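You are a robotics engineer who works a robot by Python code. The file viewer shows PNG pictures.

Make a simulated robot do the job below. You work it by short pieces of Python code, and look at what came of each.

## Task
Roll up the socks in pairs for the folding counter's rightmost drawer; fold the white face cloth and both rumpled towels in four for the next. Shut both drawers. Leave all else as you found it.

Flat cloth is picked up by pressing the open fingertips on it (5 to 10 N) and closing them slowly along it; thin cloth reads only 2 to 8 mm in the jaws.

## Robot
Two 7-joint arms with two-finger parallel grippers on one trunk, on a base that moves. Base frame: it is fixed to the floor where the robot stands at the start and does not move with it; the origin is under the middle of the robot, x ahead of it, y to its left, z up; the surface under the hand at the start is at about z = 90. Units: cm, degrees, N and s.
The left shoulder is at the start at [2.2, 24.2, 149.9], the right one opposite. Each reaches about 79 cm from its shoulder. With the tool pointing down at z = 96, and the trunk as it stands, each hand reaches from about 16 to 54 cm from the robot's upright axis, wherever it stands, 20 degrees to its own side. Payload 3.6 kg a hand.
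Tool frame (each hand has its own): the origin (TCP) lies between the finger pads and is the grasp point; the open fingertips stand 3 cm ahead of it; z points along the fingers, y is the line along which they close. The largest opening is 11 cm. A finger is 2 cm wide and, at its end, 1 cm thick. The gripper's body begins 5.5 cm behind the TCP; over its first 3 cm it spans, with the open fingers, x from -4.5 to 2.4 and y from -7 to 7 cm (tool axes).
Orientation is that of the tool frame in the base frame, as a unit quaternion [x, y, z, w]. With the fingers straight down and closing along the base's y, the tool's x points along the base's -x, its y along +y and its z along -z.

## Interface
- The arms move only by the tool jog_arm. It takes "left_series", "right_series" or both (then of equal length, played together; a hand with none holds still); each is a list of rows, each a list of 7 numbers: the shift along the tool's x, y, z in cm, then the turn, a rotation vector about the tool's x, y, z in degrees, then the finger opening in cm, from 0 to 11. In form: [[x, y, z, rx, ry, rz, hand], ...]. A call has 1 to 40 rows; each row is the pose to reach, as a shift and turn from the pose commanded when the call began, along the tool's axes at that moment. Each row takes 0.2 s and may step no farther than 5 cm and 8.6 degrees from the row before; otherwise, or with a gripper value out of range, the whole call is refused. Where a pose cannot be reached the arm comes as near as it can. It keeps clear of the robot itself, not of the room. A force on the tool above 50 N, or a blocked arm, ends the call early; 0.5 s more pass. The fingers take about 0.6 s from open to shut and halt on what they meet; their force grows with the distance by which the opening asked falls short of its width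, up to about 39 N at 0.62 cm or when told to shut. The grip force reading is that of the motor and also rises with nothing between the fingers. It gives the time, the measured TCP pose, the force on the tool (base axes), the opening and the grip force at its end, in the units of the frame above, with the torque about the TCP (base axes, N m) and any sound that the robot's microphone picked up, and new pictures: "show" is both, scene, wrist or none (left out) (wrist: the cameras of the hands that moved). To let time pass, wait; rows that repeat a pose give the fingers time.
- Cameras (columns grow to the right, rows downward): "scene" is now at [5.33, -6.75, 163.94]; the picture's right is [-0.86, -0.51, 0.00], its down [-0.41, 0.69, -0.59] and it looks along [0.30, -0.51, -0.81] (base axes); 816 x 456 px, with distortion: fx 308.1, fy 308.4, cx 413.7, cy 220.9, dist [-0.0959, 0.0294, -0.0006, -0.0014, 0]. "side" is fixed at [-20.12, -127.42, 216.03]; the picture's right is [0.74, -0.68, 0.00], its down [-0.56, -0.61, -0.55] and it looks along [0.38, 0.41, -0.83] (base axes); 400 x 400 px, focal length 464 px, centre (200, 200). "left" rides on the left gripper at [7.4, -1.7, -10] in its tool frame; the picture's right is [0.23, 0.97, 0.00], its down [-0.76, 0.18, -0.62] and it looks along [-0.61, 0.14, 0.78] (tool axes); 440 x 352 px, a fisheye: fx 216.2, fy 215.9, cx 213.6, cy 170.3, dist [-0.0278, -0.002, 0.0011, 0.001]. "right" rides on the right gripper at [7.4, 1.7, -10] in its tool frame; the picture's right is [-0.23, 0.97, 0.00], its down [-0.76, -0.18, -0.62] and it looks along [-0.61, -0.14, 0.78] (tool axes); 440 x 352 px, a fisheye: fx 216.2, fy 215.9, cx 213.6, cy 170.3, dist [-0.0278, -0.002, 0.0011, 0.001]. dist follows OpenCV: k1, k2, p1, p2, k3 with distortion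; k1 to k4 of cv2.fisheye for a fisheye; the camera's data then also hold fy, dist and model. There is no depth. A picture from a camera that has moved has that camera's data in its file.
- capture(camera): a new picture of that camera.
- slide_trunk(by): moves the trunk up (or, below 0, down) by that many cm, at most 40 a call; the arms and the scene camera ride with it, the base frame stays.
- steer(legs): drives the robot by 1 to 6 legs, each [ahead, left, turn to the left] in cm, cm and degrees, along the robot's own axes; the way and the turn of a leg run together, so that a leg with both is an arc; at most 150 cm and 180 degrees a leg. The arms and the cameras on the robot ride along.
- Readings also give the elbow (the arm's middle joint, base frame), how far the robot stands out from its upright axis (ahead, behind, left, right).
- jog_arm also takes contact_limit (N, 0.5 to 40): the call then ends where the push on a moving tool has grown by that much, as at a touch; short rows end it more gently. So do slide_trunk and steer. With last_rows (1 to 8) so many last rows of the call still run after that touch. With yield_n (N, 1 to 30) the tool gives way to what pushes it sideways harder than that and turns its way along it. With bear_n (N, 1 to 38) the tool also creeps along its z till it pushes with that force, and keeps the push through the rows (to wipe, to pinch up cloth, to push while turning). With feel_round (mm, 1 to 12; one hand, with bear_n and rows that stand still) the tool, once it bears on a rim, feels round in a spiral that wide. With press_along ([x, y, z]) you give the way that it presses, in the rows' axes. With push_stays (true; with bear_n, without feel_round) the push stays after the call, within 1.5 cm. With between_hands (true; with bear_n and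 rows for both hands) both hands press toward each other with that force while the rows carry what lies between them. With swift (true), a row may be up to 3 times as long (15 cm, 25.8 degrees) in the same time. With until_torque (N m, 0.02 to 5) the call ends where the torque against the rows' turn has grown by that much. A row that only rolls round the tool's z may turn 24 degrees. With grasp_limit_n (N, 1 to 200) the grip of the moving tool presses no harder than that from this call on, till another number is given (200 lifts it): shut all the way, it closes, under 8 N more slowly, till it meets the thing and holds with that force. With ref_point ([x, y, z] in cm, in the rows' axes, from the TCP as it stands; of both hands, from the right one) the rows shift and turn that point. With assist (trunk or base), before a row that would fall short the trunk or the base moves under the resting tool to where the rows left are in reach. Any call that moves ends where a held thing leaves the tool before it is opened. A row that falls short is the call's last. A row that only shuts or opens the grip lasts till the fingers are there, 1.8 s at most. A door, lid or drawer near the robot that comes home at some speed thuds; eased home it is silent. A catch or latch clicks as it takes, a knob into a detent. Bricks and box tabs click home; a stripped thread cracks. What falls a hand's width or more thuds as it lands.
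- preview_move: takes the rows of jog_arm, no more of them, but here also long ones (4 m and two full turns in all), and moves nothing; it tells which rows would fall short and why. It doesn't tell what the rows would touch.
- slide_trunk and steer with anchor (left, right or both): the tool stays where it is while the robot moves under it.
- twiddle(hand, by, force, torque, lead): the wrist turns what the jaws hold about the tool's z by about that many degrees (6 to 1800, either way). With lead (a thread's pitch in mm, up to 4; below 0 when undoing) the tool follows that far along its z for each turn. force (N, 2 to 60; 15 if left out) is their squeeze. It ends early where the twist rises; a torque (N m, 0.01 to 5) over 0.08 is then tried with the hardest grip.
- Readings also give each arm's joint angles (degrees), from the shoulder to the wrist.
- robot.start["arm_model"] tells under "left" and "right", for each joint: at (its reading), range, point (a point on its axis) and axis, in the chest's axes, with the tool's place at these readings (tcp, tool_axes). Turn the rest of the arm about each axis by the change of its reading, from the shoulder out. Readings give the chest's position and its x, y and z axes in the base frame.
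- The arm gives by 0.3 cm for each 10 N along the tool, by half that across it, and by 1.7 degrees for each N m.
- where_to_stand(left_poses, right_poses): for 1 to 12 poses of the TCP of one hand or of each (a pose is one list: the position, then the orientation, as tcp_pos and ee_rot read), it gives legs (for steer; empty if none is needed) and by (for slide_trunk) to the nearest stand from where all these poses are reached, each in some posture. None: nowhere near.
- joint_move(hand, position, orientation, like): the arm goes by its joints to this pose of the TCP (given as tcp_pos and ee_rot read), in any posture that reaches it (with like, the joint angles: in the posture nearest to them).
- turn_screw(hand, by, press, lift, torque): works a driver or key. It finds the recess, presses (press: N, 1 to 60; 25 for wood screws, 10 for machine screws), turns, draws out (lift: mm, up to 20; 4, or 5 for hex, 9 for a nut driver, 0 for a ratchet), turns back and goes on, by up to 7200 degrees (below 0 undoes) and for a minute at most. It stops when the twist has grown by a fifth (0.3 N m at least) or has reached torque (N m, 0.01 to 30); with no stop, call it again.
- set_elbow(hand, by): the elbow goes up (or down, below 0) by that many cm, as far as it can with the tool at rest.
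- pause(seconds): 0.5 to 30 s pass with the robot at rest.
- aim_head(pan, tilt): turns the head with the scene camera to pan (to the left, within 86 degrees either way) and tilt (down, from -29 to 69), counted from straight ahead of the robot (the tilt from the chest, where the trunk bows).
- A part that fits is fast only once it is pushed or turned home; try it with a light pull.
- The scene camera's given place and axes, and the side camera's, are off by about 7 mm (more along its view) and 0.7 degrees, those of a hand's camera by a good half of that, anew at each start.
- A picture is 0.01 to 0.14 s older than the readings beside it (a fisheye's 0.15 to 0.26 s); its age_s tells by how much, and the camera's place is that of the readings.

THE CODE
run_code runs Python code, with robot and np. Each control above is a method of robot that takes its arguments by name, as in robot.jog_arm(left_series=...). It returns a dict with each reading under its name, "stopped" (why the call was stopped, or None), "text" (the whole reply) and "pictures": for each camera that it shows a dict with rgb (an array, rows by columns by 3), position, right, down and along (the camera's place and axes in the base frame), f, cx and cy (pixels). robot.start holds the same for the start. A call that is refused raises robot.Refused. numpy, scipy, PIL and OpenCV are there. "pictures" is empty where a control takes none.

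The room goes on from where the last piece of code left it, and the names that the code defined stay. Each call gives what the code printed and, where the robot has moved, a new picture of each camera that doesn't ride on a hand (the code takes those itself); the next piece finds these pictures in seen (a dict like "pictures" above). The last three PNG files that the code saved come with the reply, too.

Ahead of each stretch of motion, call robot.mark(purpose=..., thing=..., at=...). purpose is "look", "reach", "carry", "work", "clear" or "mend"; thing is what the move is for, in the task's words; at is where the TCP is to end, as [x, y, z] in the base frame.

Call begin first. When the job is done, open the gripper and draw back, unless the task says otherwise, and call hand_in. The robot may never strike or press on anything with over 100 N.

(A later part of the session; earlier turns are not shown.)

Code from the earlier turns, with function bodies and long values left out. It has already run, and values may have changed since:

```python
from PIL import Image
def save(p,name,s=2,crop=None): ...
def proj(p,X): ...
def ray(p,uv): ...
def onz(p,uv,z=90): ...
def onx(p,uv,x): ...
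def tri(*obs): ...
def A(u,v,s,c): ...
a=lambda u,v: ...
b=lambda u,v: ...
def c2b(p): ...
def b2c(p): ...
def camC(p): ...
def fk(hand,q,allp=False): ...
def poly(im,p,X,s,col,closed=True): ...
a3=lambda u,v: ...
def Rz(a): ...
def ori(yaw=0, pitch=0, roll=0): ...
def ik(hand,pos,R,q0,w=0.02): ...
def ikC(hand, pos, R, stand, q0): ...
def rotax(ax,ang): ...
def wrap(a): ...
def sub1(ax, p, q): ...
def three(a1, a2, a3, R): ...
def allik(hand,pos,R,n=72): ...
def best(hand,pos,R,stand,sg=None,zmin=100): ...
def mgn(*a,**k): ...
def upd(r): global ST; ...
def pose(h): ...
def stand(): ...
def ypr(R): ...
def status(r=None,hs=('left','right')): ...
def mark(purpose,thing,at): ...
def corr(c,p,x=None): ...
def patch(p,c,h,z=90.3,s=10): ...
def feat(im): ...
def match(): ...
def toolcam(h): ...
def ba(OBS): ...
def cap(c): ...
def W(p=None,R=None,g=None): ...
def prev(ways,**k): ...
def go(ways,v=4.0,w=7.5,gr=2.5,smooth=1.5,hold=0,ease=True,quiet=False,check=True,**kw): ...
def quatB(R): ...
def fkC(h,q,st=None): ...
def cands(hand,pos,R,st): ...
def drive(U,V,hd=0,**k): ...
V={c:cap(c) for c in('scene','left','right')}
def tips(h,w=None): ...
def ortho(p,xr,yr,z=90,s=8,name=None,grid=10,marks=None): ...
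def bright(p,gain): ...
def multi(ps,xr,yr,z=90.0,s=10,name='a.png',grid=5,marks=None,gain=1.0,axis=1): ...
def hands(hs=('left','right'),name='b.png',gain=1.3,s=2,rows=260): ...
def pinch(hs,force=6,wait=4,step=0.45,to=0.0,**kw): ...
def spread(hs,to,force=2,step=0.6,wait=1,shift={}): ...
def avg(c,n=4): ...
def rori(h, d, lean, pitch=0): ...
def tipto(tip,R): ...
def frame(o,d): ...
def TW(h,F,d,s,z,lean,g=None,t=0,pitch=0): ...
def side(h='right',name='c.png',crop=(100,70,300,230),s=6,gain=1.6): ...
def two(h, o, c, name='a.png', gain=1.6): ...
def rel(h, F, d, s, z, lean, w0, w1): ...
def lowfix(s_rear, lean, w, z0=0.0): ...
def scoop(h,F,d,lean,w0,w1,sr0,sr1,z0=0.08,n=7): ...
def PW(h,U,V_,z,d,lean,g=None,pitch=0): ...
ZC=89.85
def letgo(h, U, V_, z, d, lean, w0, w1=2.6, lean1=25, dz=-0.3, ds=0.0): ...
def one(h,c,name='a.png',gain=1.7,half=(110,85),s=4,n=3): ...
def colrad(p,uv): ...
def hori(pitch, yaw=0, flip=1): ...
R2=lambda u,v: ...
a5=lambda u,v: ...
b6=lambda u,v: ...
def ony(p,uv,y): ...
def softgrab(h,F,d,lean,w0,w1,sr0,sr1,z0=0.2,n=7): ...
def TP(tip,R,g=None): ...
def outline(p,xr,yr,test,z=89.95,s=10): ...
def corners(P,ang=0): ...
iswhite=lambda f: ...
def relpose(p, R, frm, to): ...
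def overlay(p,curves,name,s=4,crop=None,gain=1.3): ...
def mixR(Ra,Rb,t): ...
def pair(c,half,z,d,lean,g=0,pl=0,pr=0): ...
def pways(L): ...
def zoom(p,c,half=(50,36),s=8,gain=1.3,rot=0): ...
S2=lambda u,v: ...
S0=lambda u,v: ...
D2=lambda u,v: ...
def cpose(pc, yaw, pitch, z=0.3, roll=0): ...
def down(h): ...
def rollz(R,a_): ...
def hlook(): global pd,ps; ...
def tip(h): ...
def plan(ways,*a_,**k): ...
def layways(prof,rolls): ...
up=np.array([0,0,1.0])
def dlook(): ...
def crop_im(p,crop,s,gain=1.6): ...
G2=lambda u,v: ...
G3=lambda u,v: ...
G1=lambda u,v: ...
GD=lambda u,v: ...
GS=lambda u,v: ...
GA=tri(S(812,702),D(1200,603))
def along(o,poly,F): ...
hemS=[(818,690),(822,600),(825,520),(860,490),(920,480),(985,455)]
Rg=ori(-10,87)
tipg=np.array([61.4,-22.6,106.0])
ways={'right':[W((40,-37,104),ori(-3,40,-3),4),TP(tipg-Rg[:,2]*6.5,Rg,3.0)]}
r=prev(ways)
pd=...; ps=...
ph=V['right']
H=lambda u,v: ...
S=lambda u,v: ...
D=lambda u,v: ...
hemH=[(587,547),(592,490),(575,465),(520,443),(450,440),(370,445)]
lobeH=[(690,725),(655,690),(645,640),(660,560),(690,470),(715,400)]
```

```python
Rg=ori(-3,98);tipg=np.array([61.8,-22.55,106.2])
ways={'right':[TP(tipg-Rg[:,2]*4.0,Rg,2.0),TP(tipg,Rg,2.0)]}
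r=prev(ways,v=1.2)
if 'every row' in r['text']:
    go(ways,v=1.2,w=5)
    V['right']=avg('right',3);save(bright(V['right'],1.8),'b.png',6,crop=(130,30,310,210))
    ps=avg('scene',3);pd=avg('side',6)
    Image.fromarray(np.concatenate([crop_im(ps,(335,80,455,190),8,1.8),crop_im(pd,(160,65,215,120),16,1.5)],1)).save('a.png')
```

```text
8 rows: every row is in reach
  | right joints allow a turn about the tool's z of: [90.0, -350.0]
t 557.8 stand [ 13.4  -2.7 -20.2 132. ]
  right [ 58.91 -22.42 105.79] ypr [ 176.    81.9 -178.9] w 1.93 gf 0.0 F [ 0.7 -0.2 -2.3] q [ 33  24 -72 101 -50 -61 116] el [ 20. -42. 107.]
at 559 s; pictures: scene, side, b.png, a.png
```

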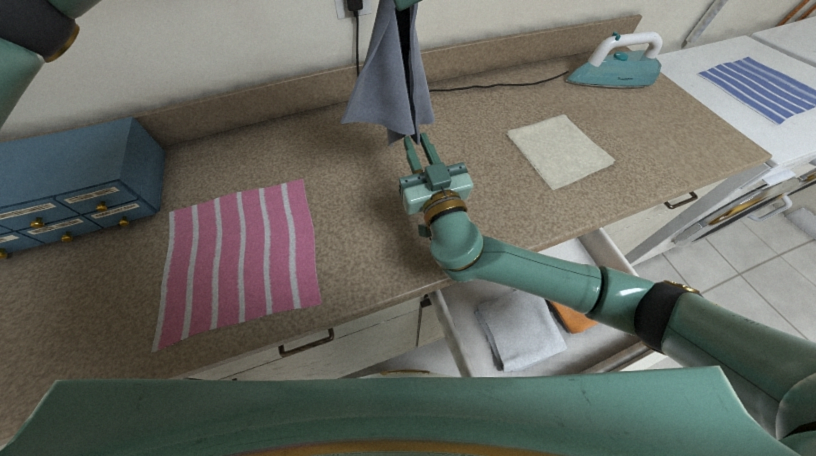

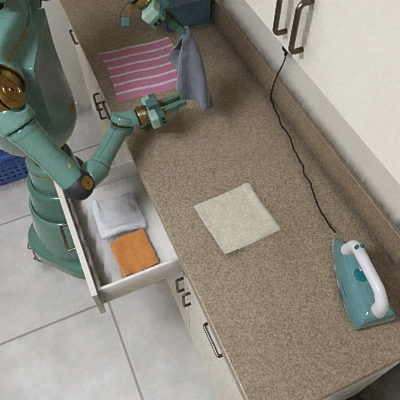

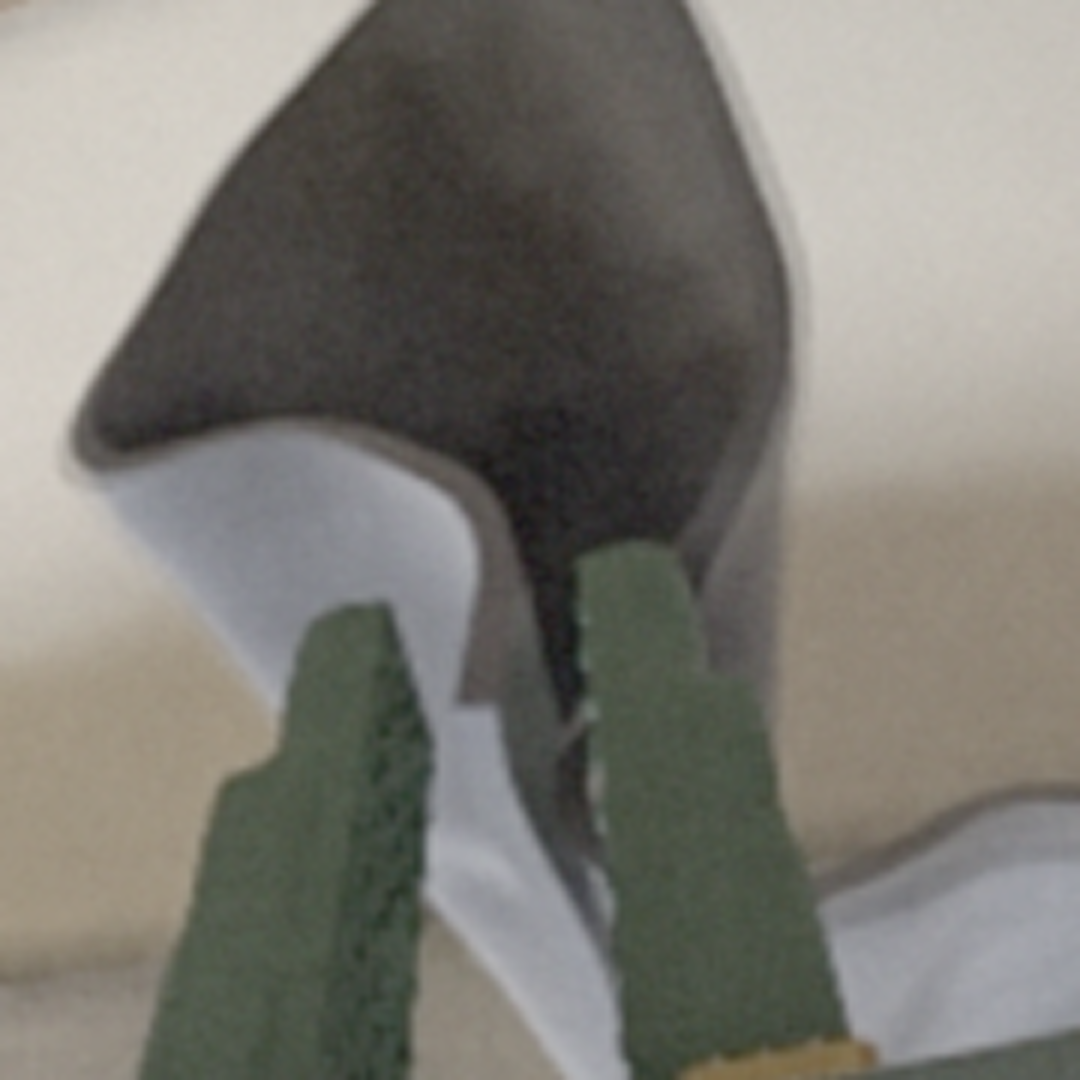

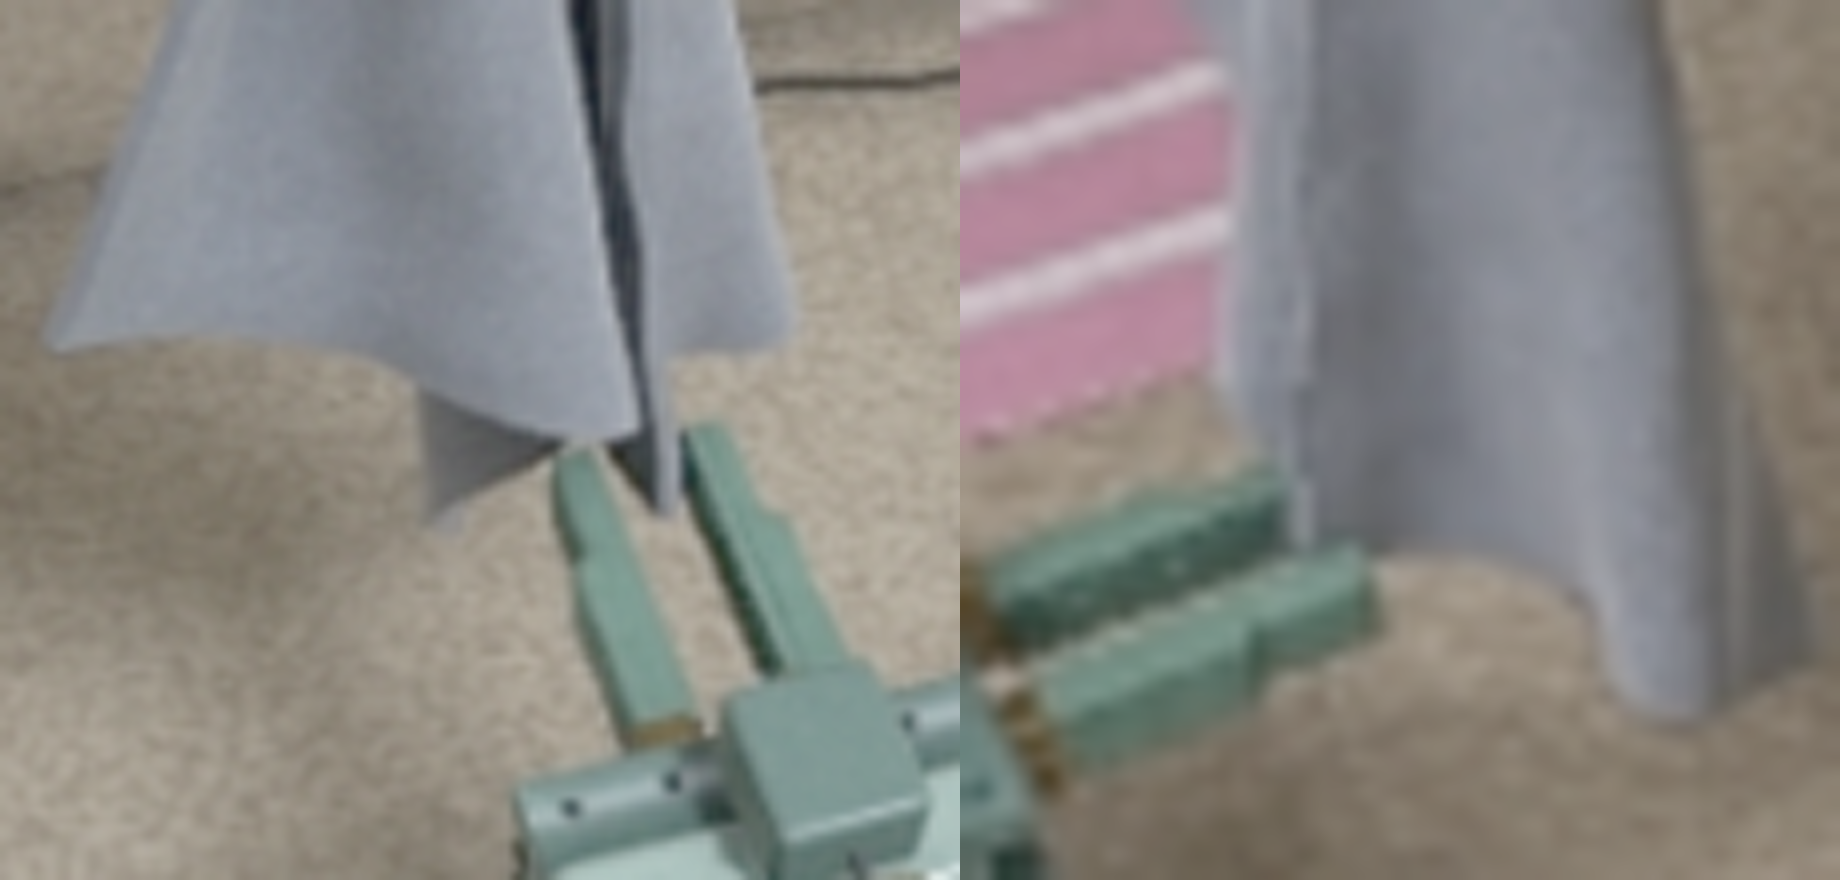

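```python
go({'right':[TP(tipg+[0.35,-0.9,0.15],Rg,1.5)]},v=0.5,ease=False,quiet=True)
go({'right':[W(None,None,0)]},gr=4,ease=False,hold=1)
V['right']=avg('right',3);save(bright(V['right'],1.8),'b.png',6,crop=(130,30,310,210))
ps=avg('scene',3);pd=avg('side',6)
Image.fromarray(np.concatenate([crop_im(ps,(335,80,455,190),8,1.8),crop_im(pd,(160,65,215,120),16,1.5)],1)).save('a.png')
```

```text
| left_mean force: [-0.64, 0.44, -0.52]
  | right_mean force: [0.41, -0.44, -2.21]
  | right joints allow a turn about the tool's z of: [100.0, -350.0]
t 560.6 stand [ 13.4  -2.7 -20.2 132. ]
  right [ 59.12 -23.3  105.88] ypr [ 176.4   82.1 -179.2] w 0.28 gf 39.0 F [ 0.5 -0.3 -2.2] q [ 33  26 -72 101 -50 -60 116] el [ 20. -42. 107.]
at 562 s; pictures: scene, side, b.png, a.png
```

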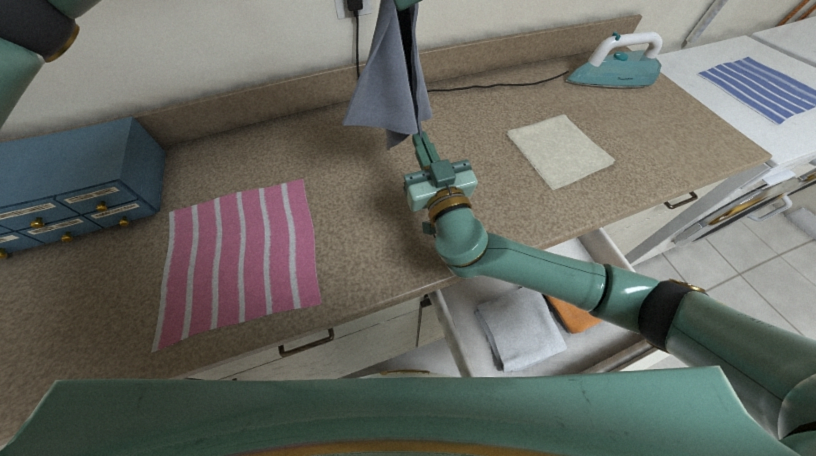

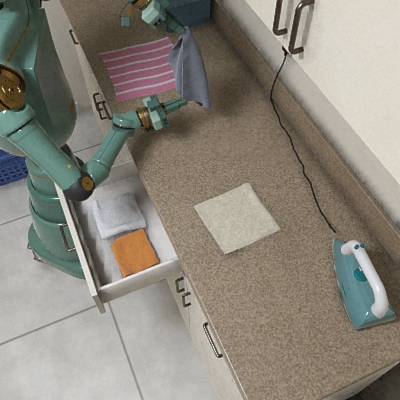

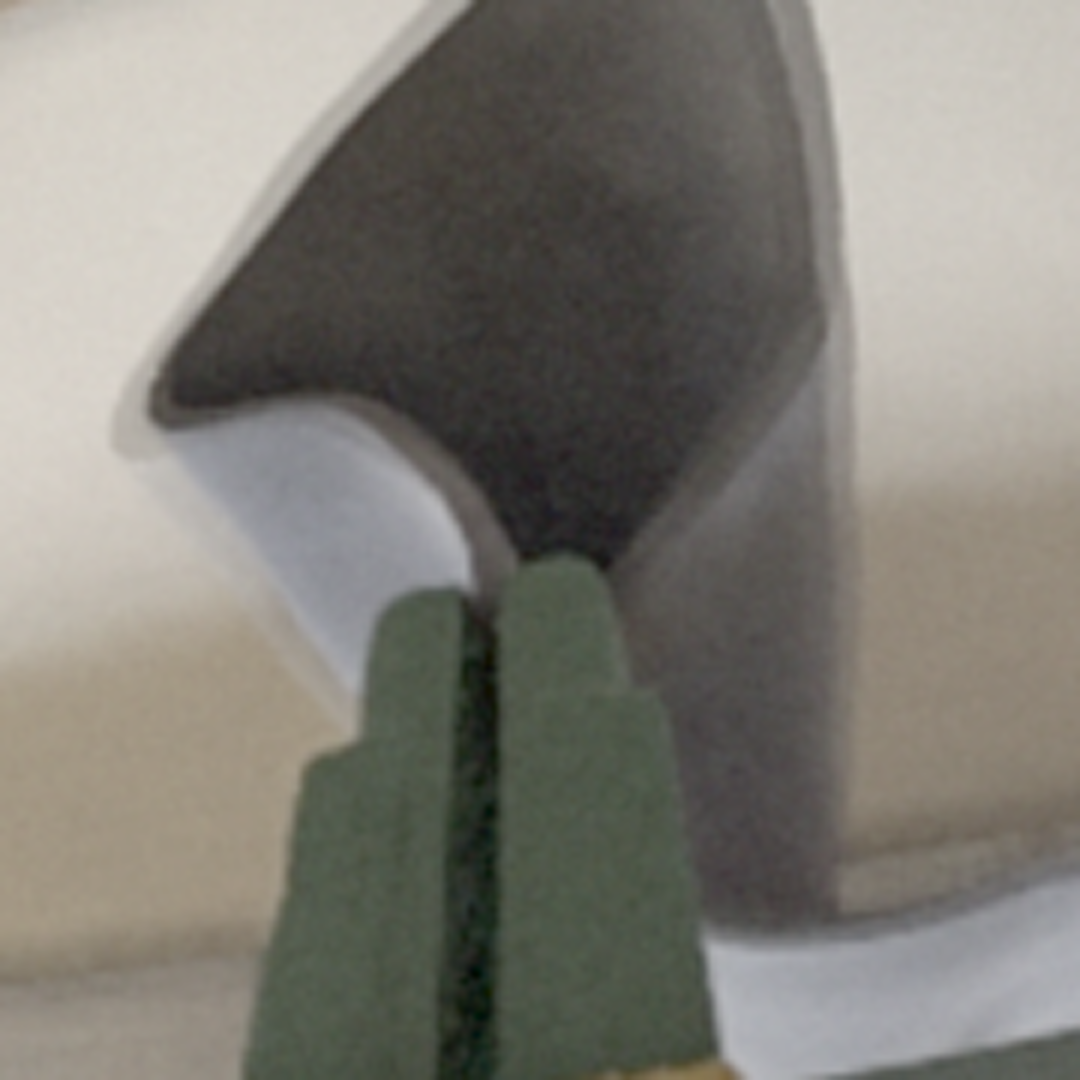

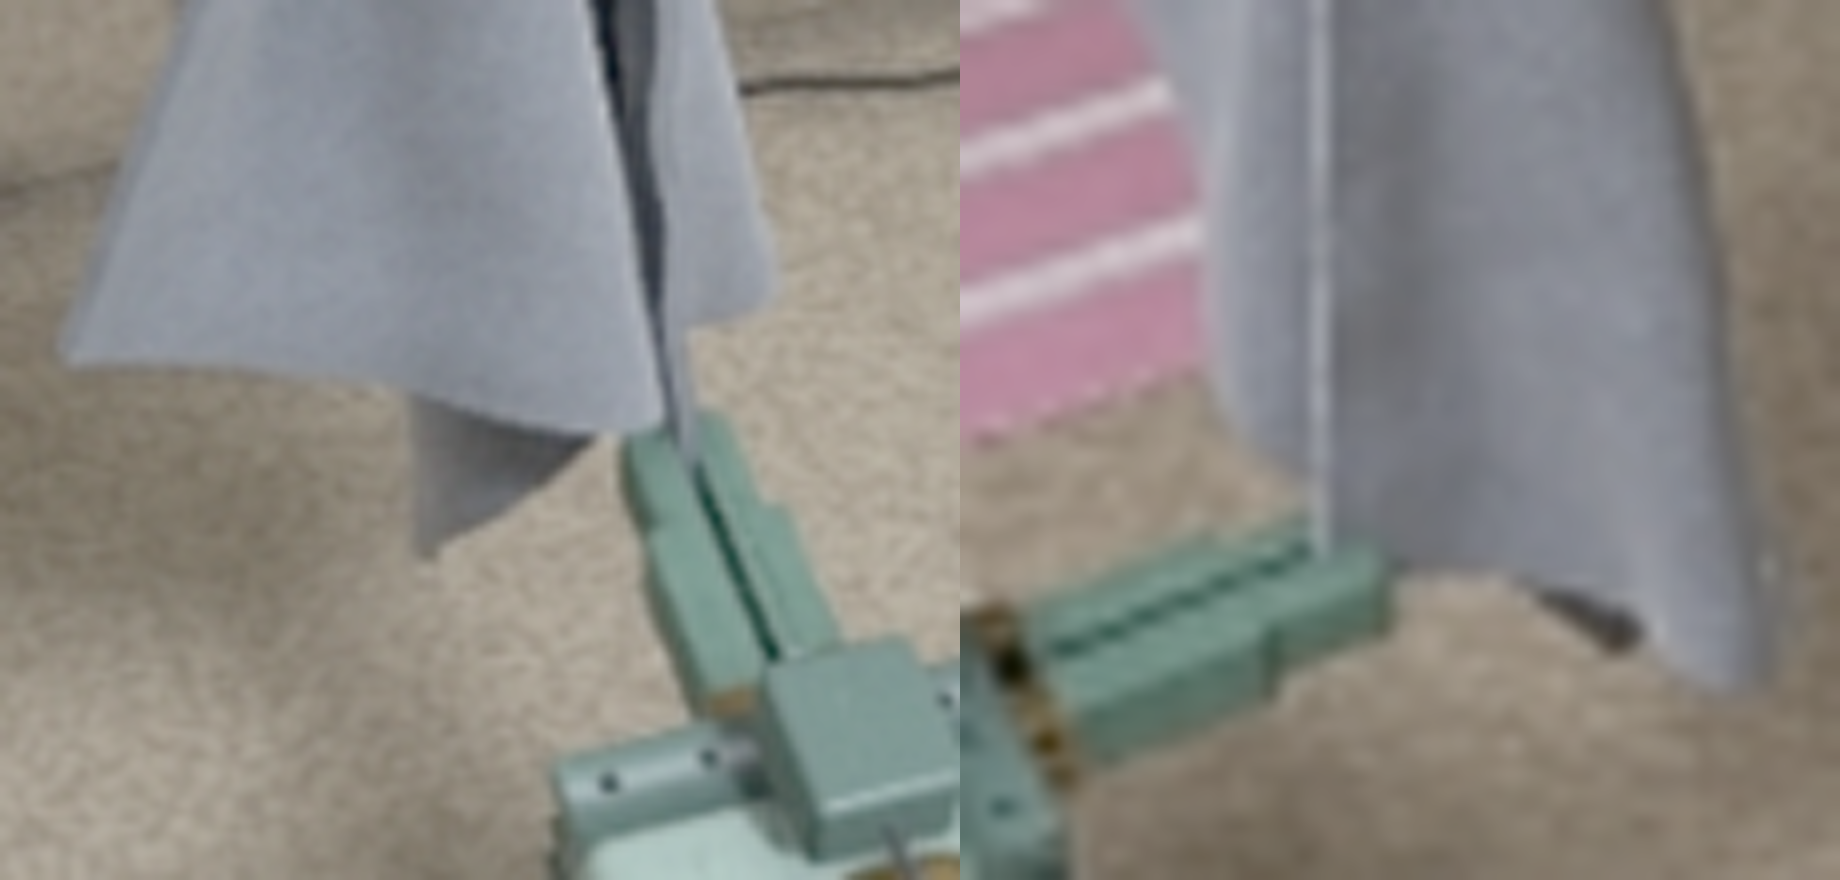

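```python
tl,tr=tip('left'),tip('right');Rr=pose('right')[1]
d=-10;dv=np.array([np.cos(np.radians(d)),np.sin(np.radians(d)),0]);nv=np.array([-dv[1],dv[0],0])
m0=(tl+tr)/2;u0=(tl-tr)/np.linalg.norm(tl-tr);m1=np.array([73.0,-26.0,118.3]);L0=np.linalg.norm(tl-tr);print(L0)
RR1=rori('right',d,-30);ways={'left':[],'right':[]}
for t in np.linspace(0,1,7)[1:]:
    om=np.arccos(u0@nv);u=(np.sin((1-t)*om)*u0+np.sin(t*om)*nv)/np.sin(om);m=m0+(m1-m0)*t+[0,0,3.0*np.sin(np.pi*t)];L_=L0+(24.6-L0)*t-1.0*np.sin(np.pi*t)
    ways['left'].append(TP(m+u*L_/2,ori(-25-28*t,45-10*t)));ways['right'].append(TP(m-u*L_/2,mixR(Rr,RR1,t)))
r=prev(ways,v=2.0,w=6.5)
if 'every row' in r['text']:
    mark('work','grey towel',ways['right'][-1][0])
    go(ways,v=2.0,w=6.5)
```

```text
24.88445369159026
18 rows: every row is in reach
  | left joints allow a turn about the tool's z of: [210.0, -120.0]
  | right joints allow a turn about the tool's z of: [220.0, -140.0]
t 565.6 stand [ 13.4  -2.7 -20.2 131.9]
  left [ 74.19 -12.68 120.7 ] ypr [-53.4  35.5   0.1] w 0.59 gf 5.0 F [-0.4 -0.  -0.3] q [ 75  26 -53  87  90 -99  45] el [ 56.  20. 124.]
  right [ 69.34 -37.84 120.92] ypr [ 79.8   0.4 -30.2] w 0.25 gf 38.4 F [ 0.1 -0.4 -1. ] q [ 116   21 -119   72  115  -63  -32] el [ 33. -45. 142.]
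at 566 s; pictures: scene, side
```

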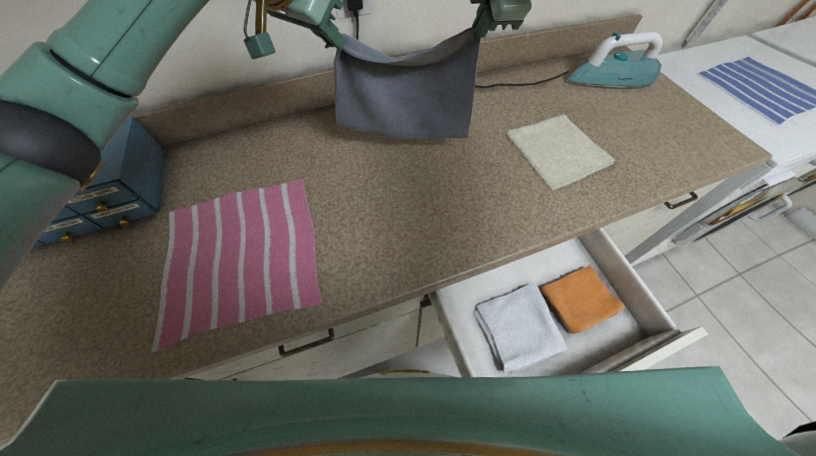

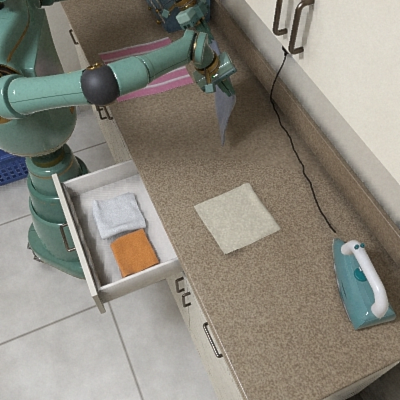

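```python
ps=avg('scene',3);pd=avg('side',4);save(bright(ps,1.7),'a.png',6,crop=(280,0,520,170));hands(rows=280)
print(tip('left'),tip('right'))
```

```text
[ 75.23 -14.08 118.26] [ 70.83 -38.08 118.33]
at 568 s; pictures: a.png, b.png
```

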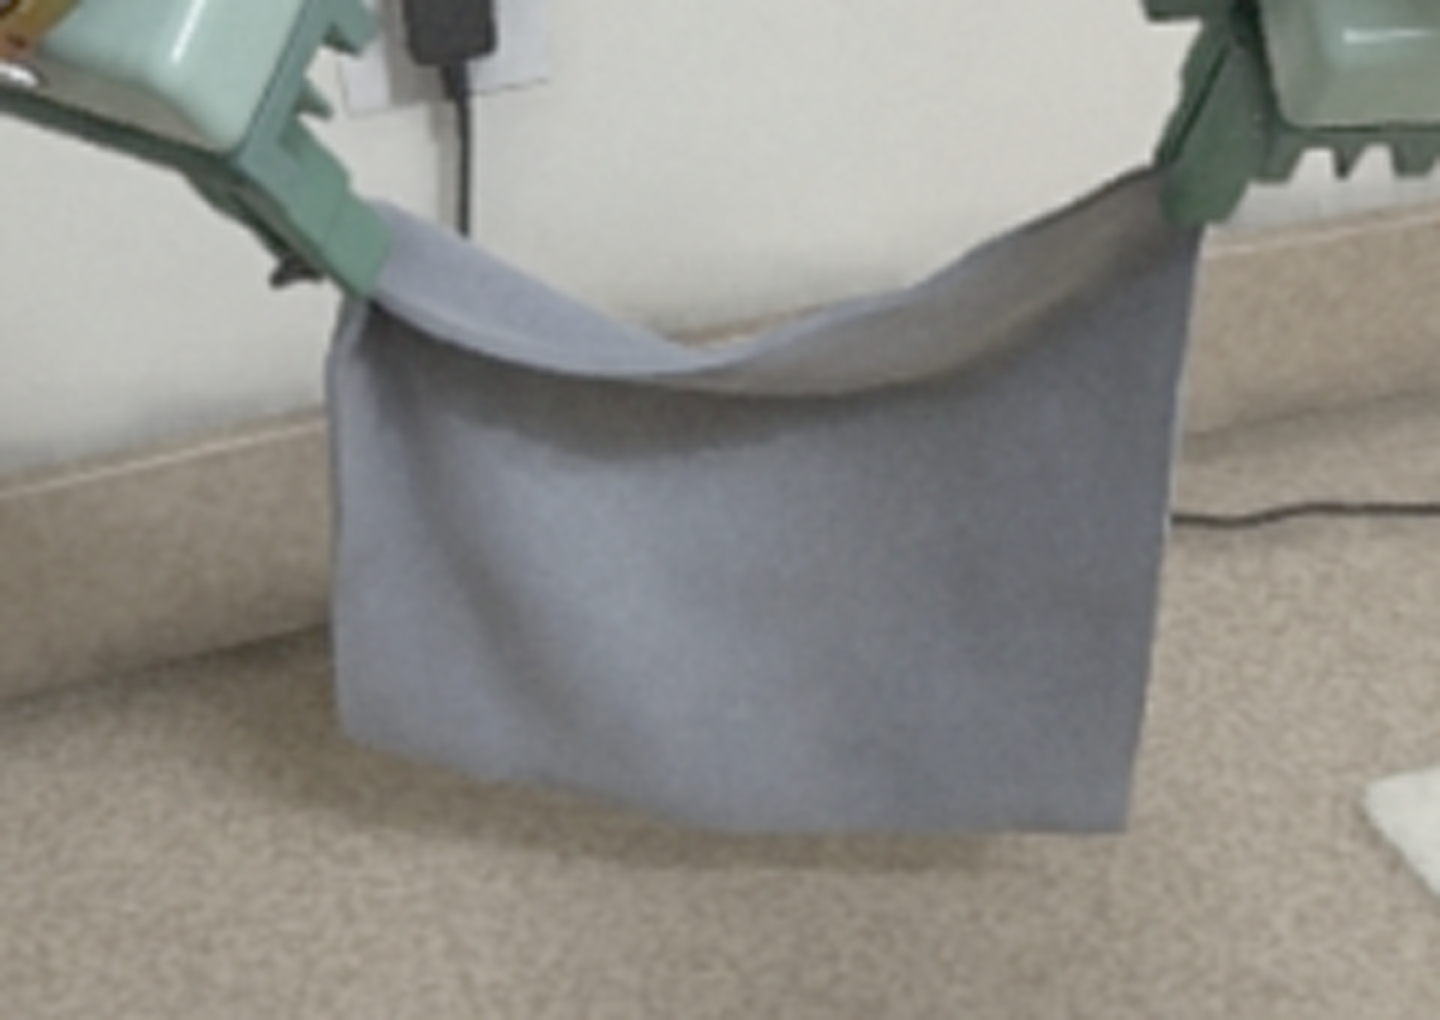

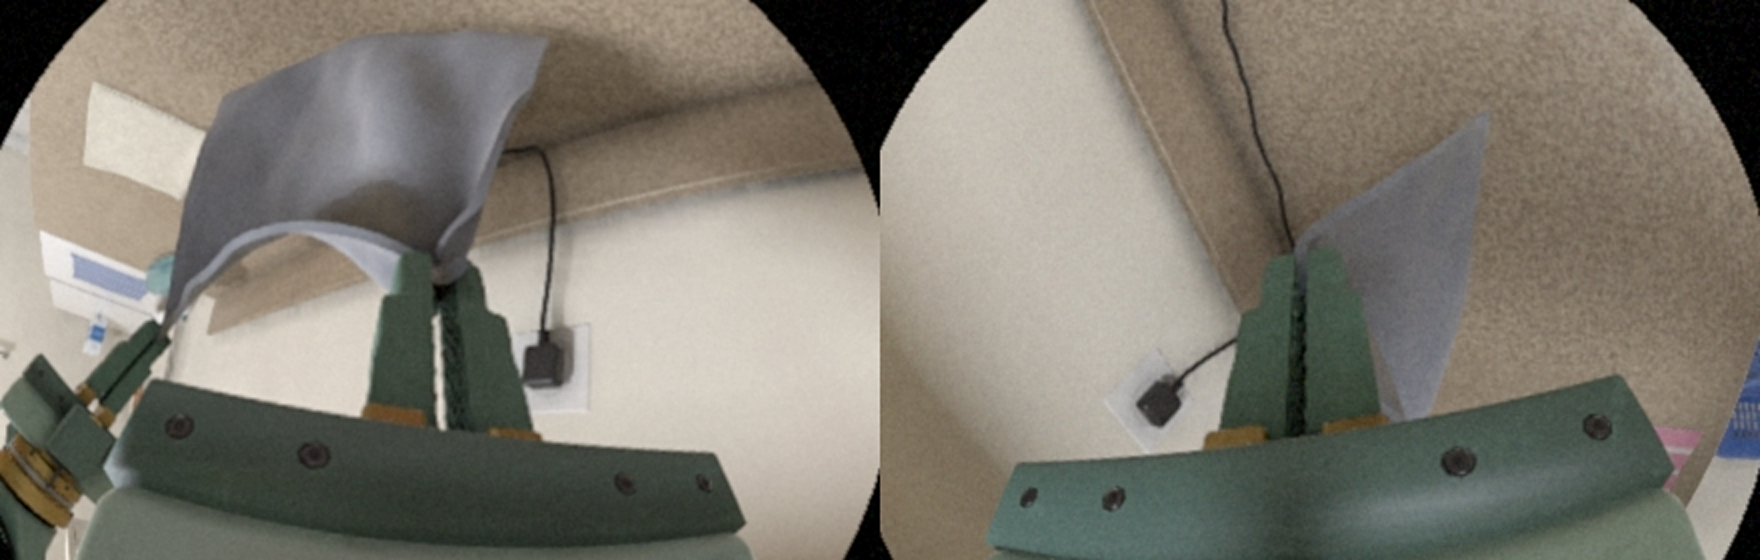

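```python
S=lambda u,v:(ps,A(u,v,6,(280,0)));Lc=lambda u,v:(V['left'],A(u,v,2,(0,0)))
hl=tri(S(340,738),Lc(548,38));hr=tri(S(1128,830),Lc(222,97));print(hl,hr,np.linalg.norm(hl[0]-hr[0]))
edgeL=[(400,250),(350,230),(300,224),(250,238),(210,270),(170,322)]
E=[along(S(*uv),edgeL,Lc)[0] for uv in[(450,340),(600,375),(720,368),(850,305),(960,255),(1060,215)]]
tl,tr=tip('left'),tip('right');E=[tl]+E+[tr+[0,1,1]];print(np.round(E,1),sum(np.linalg.norm(np.diff(E,axis=0),axis=1)))
```

```text
(array([ 79.66, -11.27,  98.92]), array([0.19, 0.19])) (array([ 67.77, -38.01,  95.85]), array([0.03, 0.03])) 29.424897620892413
[[ 75.2 -14.1 118.3]
 [ 72.1 -16.  117.2]
 [ 72.5 -20.2 115.1]
 [ 79.5 -26.2 110.2]
 [ 70.6 -27.1 116.7]
 [ 70.6 -30.5 117.6]
 [ 70.7 -33.5 118.2]
 [ 70.8 -37.1 119.3]] 40.38533182299744
at 568 s; pictures: none, as the robot has not moved
```

```python
prof=[(-1.5,23.2,-30,0.9),(-8,20.0,-30,1.1),(-14,14.2,-32,1.1),(-20,7.8,-34,1.1),(-24,3.2,-35,1.1)]
ways={'left':[],'right':[]}
for s_,z,l,e_ in prof:
    a_=tl+dv*s_+nv*e_;b_=tr+dv*s_-nv*e_;a_[2]=ZC+z;b_[2]=ZC+z
    ways['left'].append(TP(a_,ori(-54,35)));ways['right'].append(TP(b_,rori('right',d,l)))
r=prev(ways,v=1.8)
if 'every row' in r['text']:
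    mark('carry','grey towel',ways['right'][-1][0])
    go(ways,v=1.8)
    ps=avg('scene',3);pd=avg('side',4);hands(rows=280)
    multi([ps,pd],(38,82),(-50,0),z=90.1,s=16,name='a.png',gain=1.3)
```

```text
22 rows: every row is in reach
  | left joints allow a turn about the tool's z of: [300.0, -150.0]
  | right joints allow a turn about the tool's z of: [240.0, -210.0]
t 572.3 stand [ 13.4  -2.7 -20.2 132. ]
  left [50.67 -7.41 95.71] ypr [-53.7  35.2  -0.4] w 0.59 gf 5.9 F [-0.8 -3.   0.1] q [ 31  39 -67 126  42 -84  66] el [ 44.  30. 109.]
  right [ 45.14 -34.83  95.67] ypr [ 80.3  -0.1 -34.8] w 0.25 gf 39.1 F [ 0.5  2.1 -0.9] q [  84   47 -125  124   37  -69   27] el [ 23. -54. 127.]
at 572 s; pictures: scene, side, b.png, a.png
```

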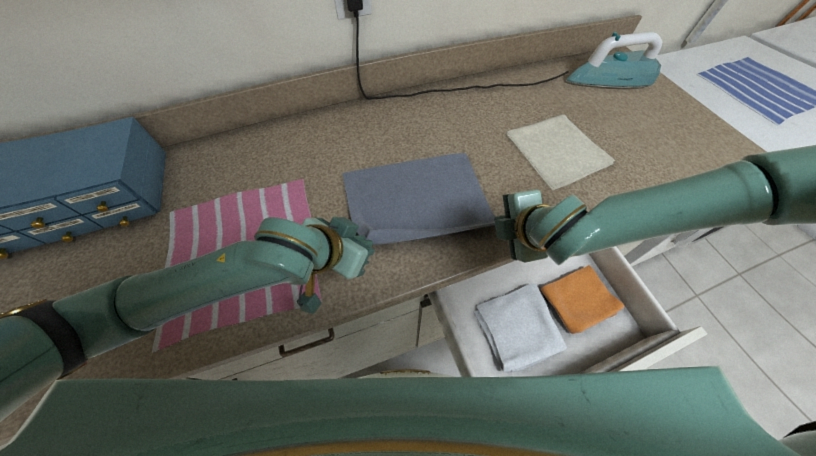

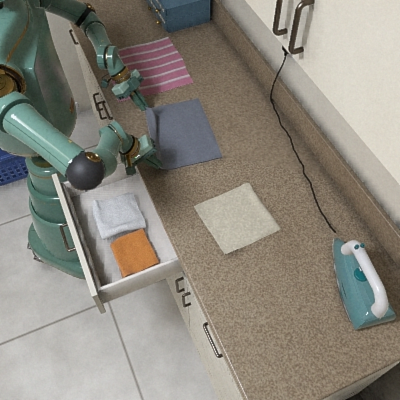

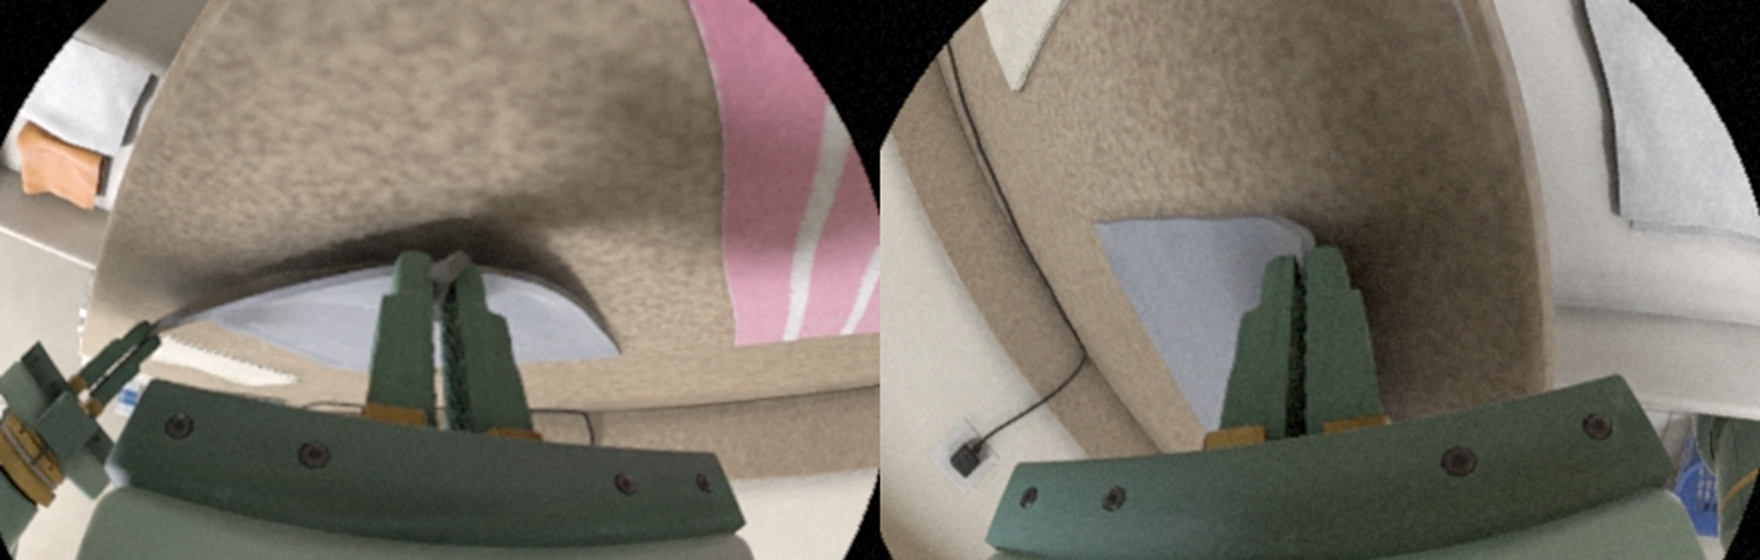

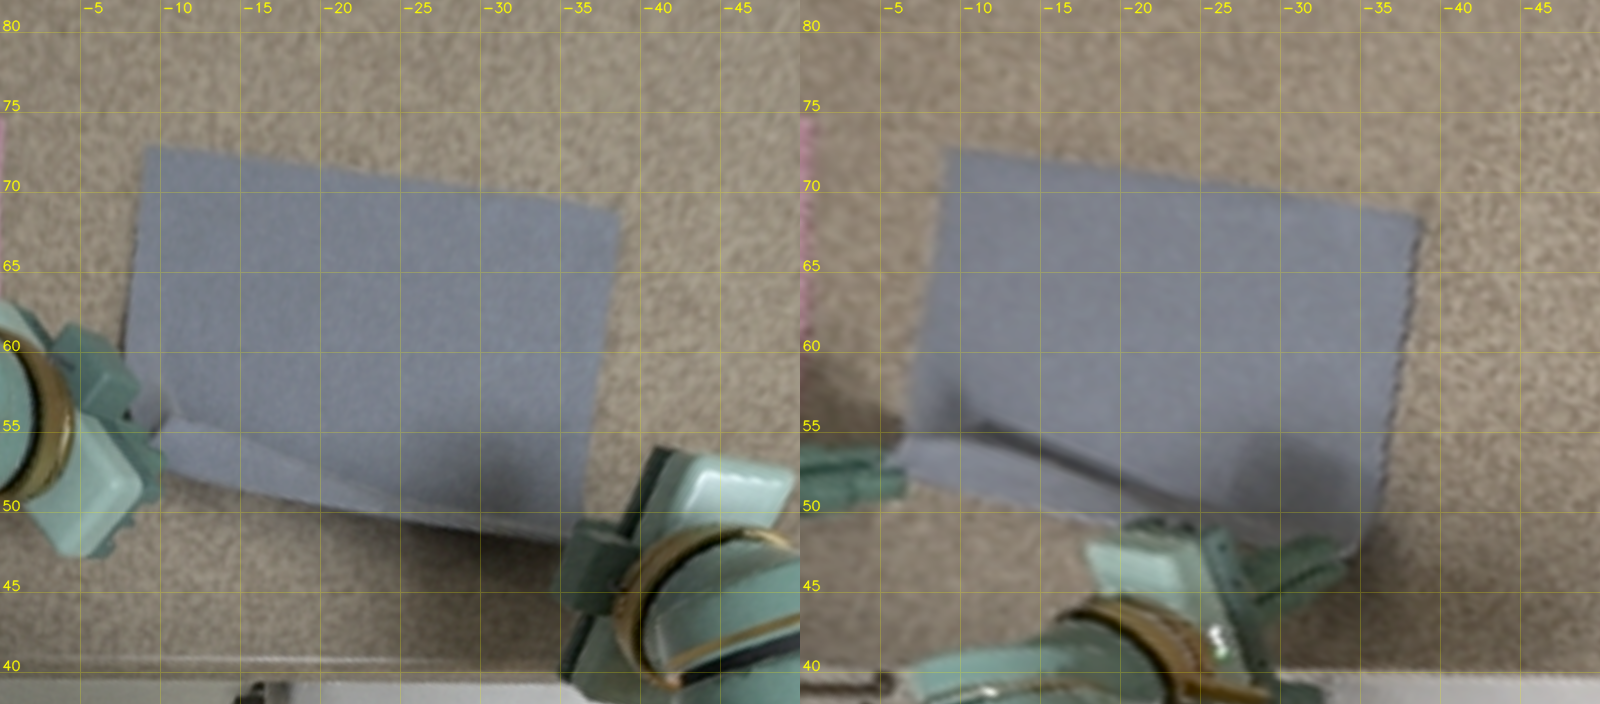

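```python
tl,tr=tip('left'),tip('right');Rl=pose('left')[1];Rr=pose('right')[1]
al=np.array([tl[0]-3.2,tl[1]+0.3,ZC+1.3]);ar=np.array([tr[0]-2.0,tr[1]+0.7,ZC+1.05])
mark('carry','grey towel',tipto(ar,Rr))
go({'left':[TP(al,Rl)],'right':[TP(ar,Rr)]},v=1.0,quiet=True)
hands(rows=280,name='c.png')
ways={'left':[TP(al+up*z-dv*s_,Rl,g) for s_,z,g in[(0,0.1,1.2),(0,0.4,2.4),(0.2,1.0,3.4),(0.8,2.6,3.6)]],
      'right':[TP(ar+up*z-dv*s_,Rr,g) for s_,z,g in[(0,0.15,1.0),(0.5,0.4,2.0),(1.3,0.7,3.0),(2.4,1.6,3.0)]]}
mark('clear','grey towel',ways['right'][-1][0])
go(ways,v=1.3,gr=1.2,smooth=0,ease=False)
ps=avg('scene',3);pd=avg('side',4);hands(rows=280)
multi([ps,pd],(38,82),(-50,0),z=90.1,s=16,name='a.png',gain=1.3)
```

```text
| left joints allow a turn about the tool's z of: [310.0, -150.0]
  | right joints allow a turn about the tool's z of: [240.0, -220.0]
t 575.5 stand [ 13.4  -2.7 -20.2 132. ]
  left [46.67 -6.92 96.17] ypr [-53.6  35.   -0.4] w 3.47 gf 0.0 F [-0.3  0.2 -0.3] q [ 26  38 -68 132  39 -90  70] el [ 42.  31. 108.]
  right [ 40.75 -33.71  94.95] ypr [ 80.2   0.1 -34.6] w 3.02 gf 0.2 F [ 0.1 -0.7 -0.7] q [  79   50 -125  130   32  -76   31] el [ 21. -55. 125.]
at 575 s; pictures: scene, side, c.png, b.png, a.png
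```

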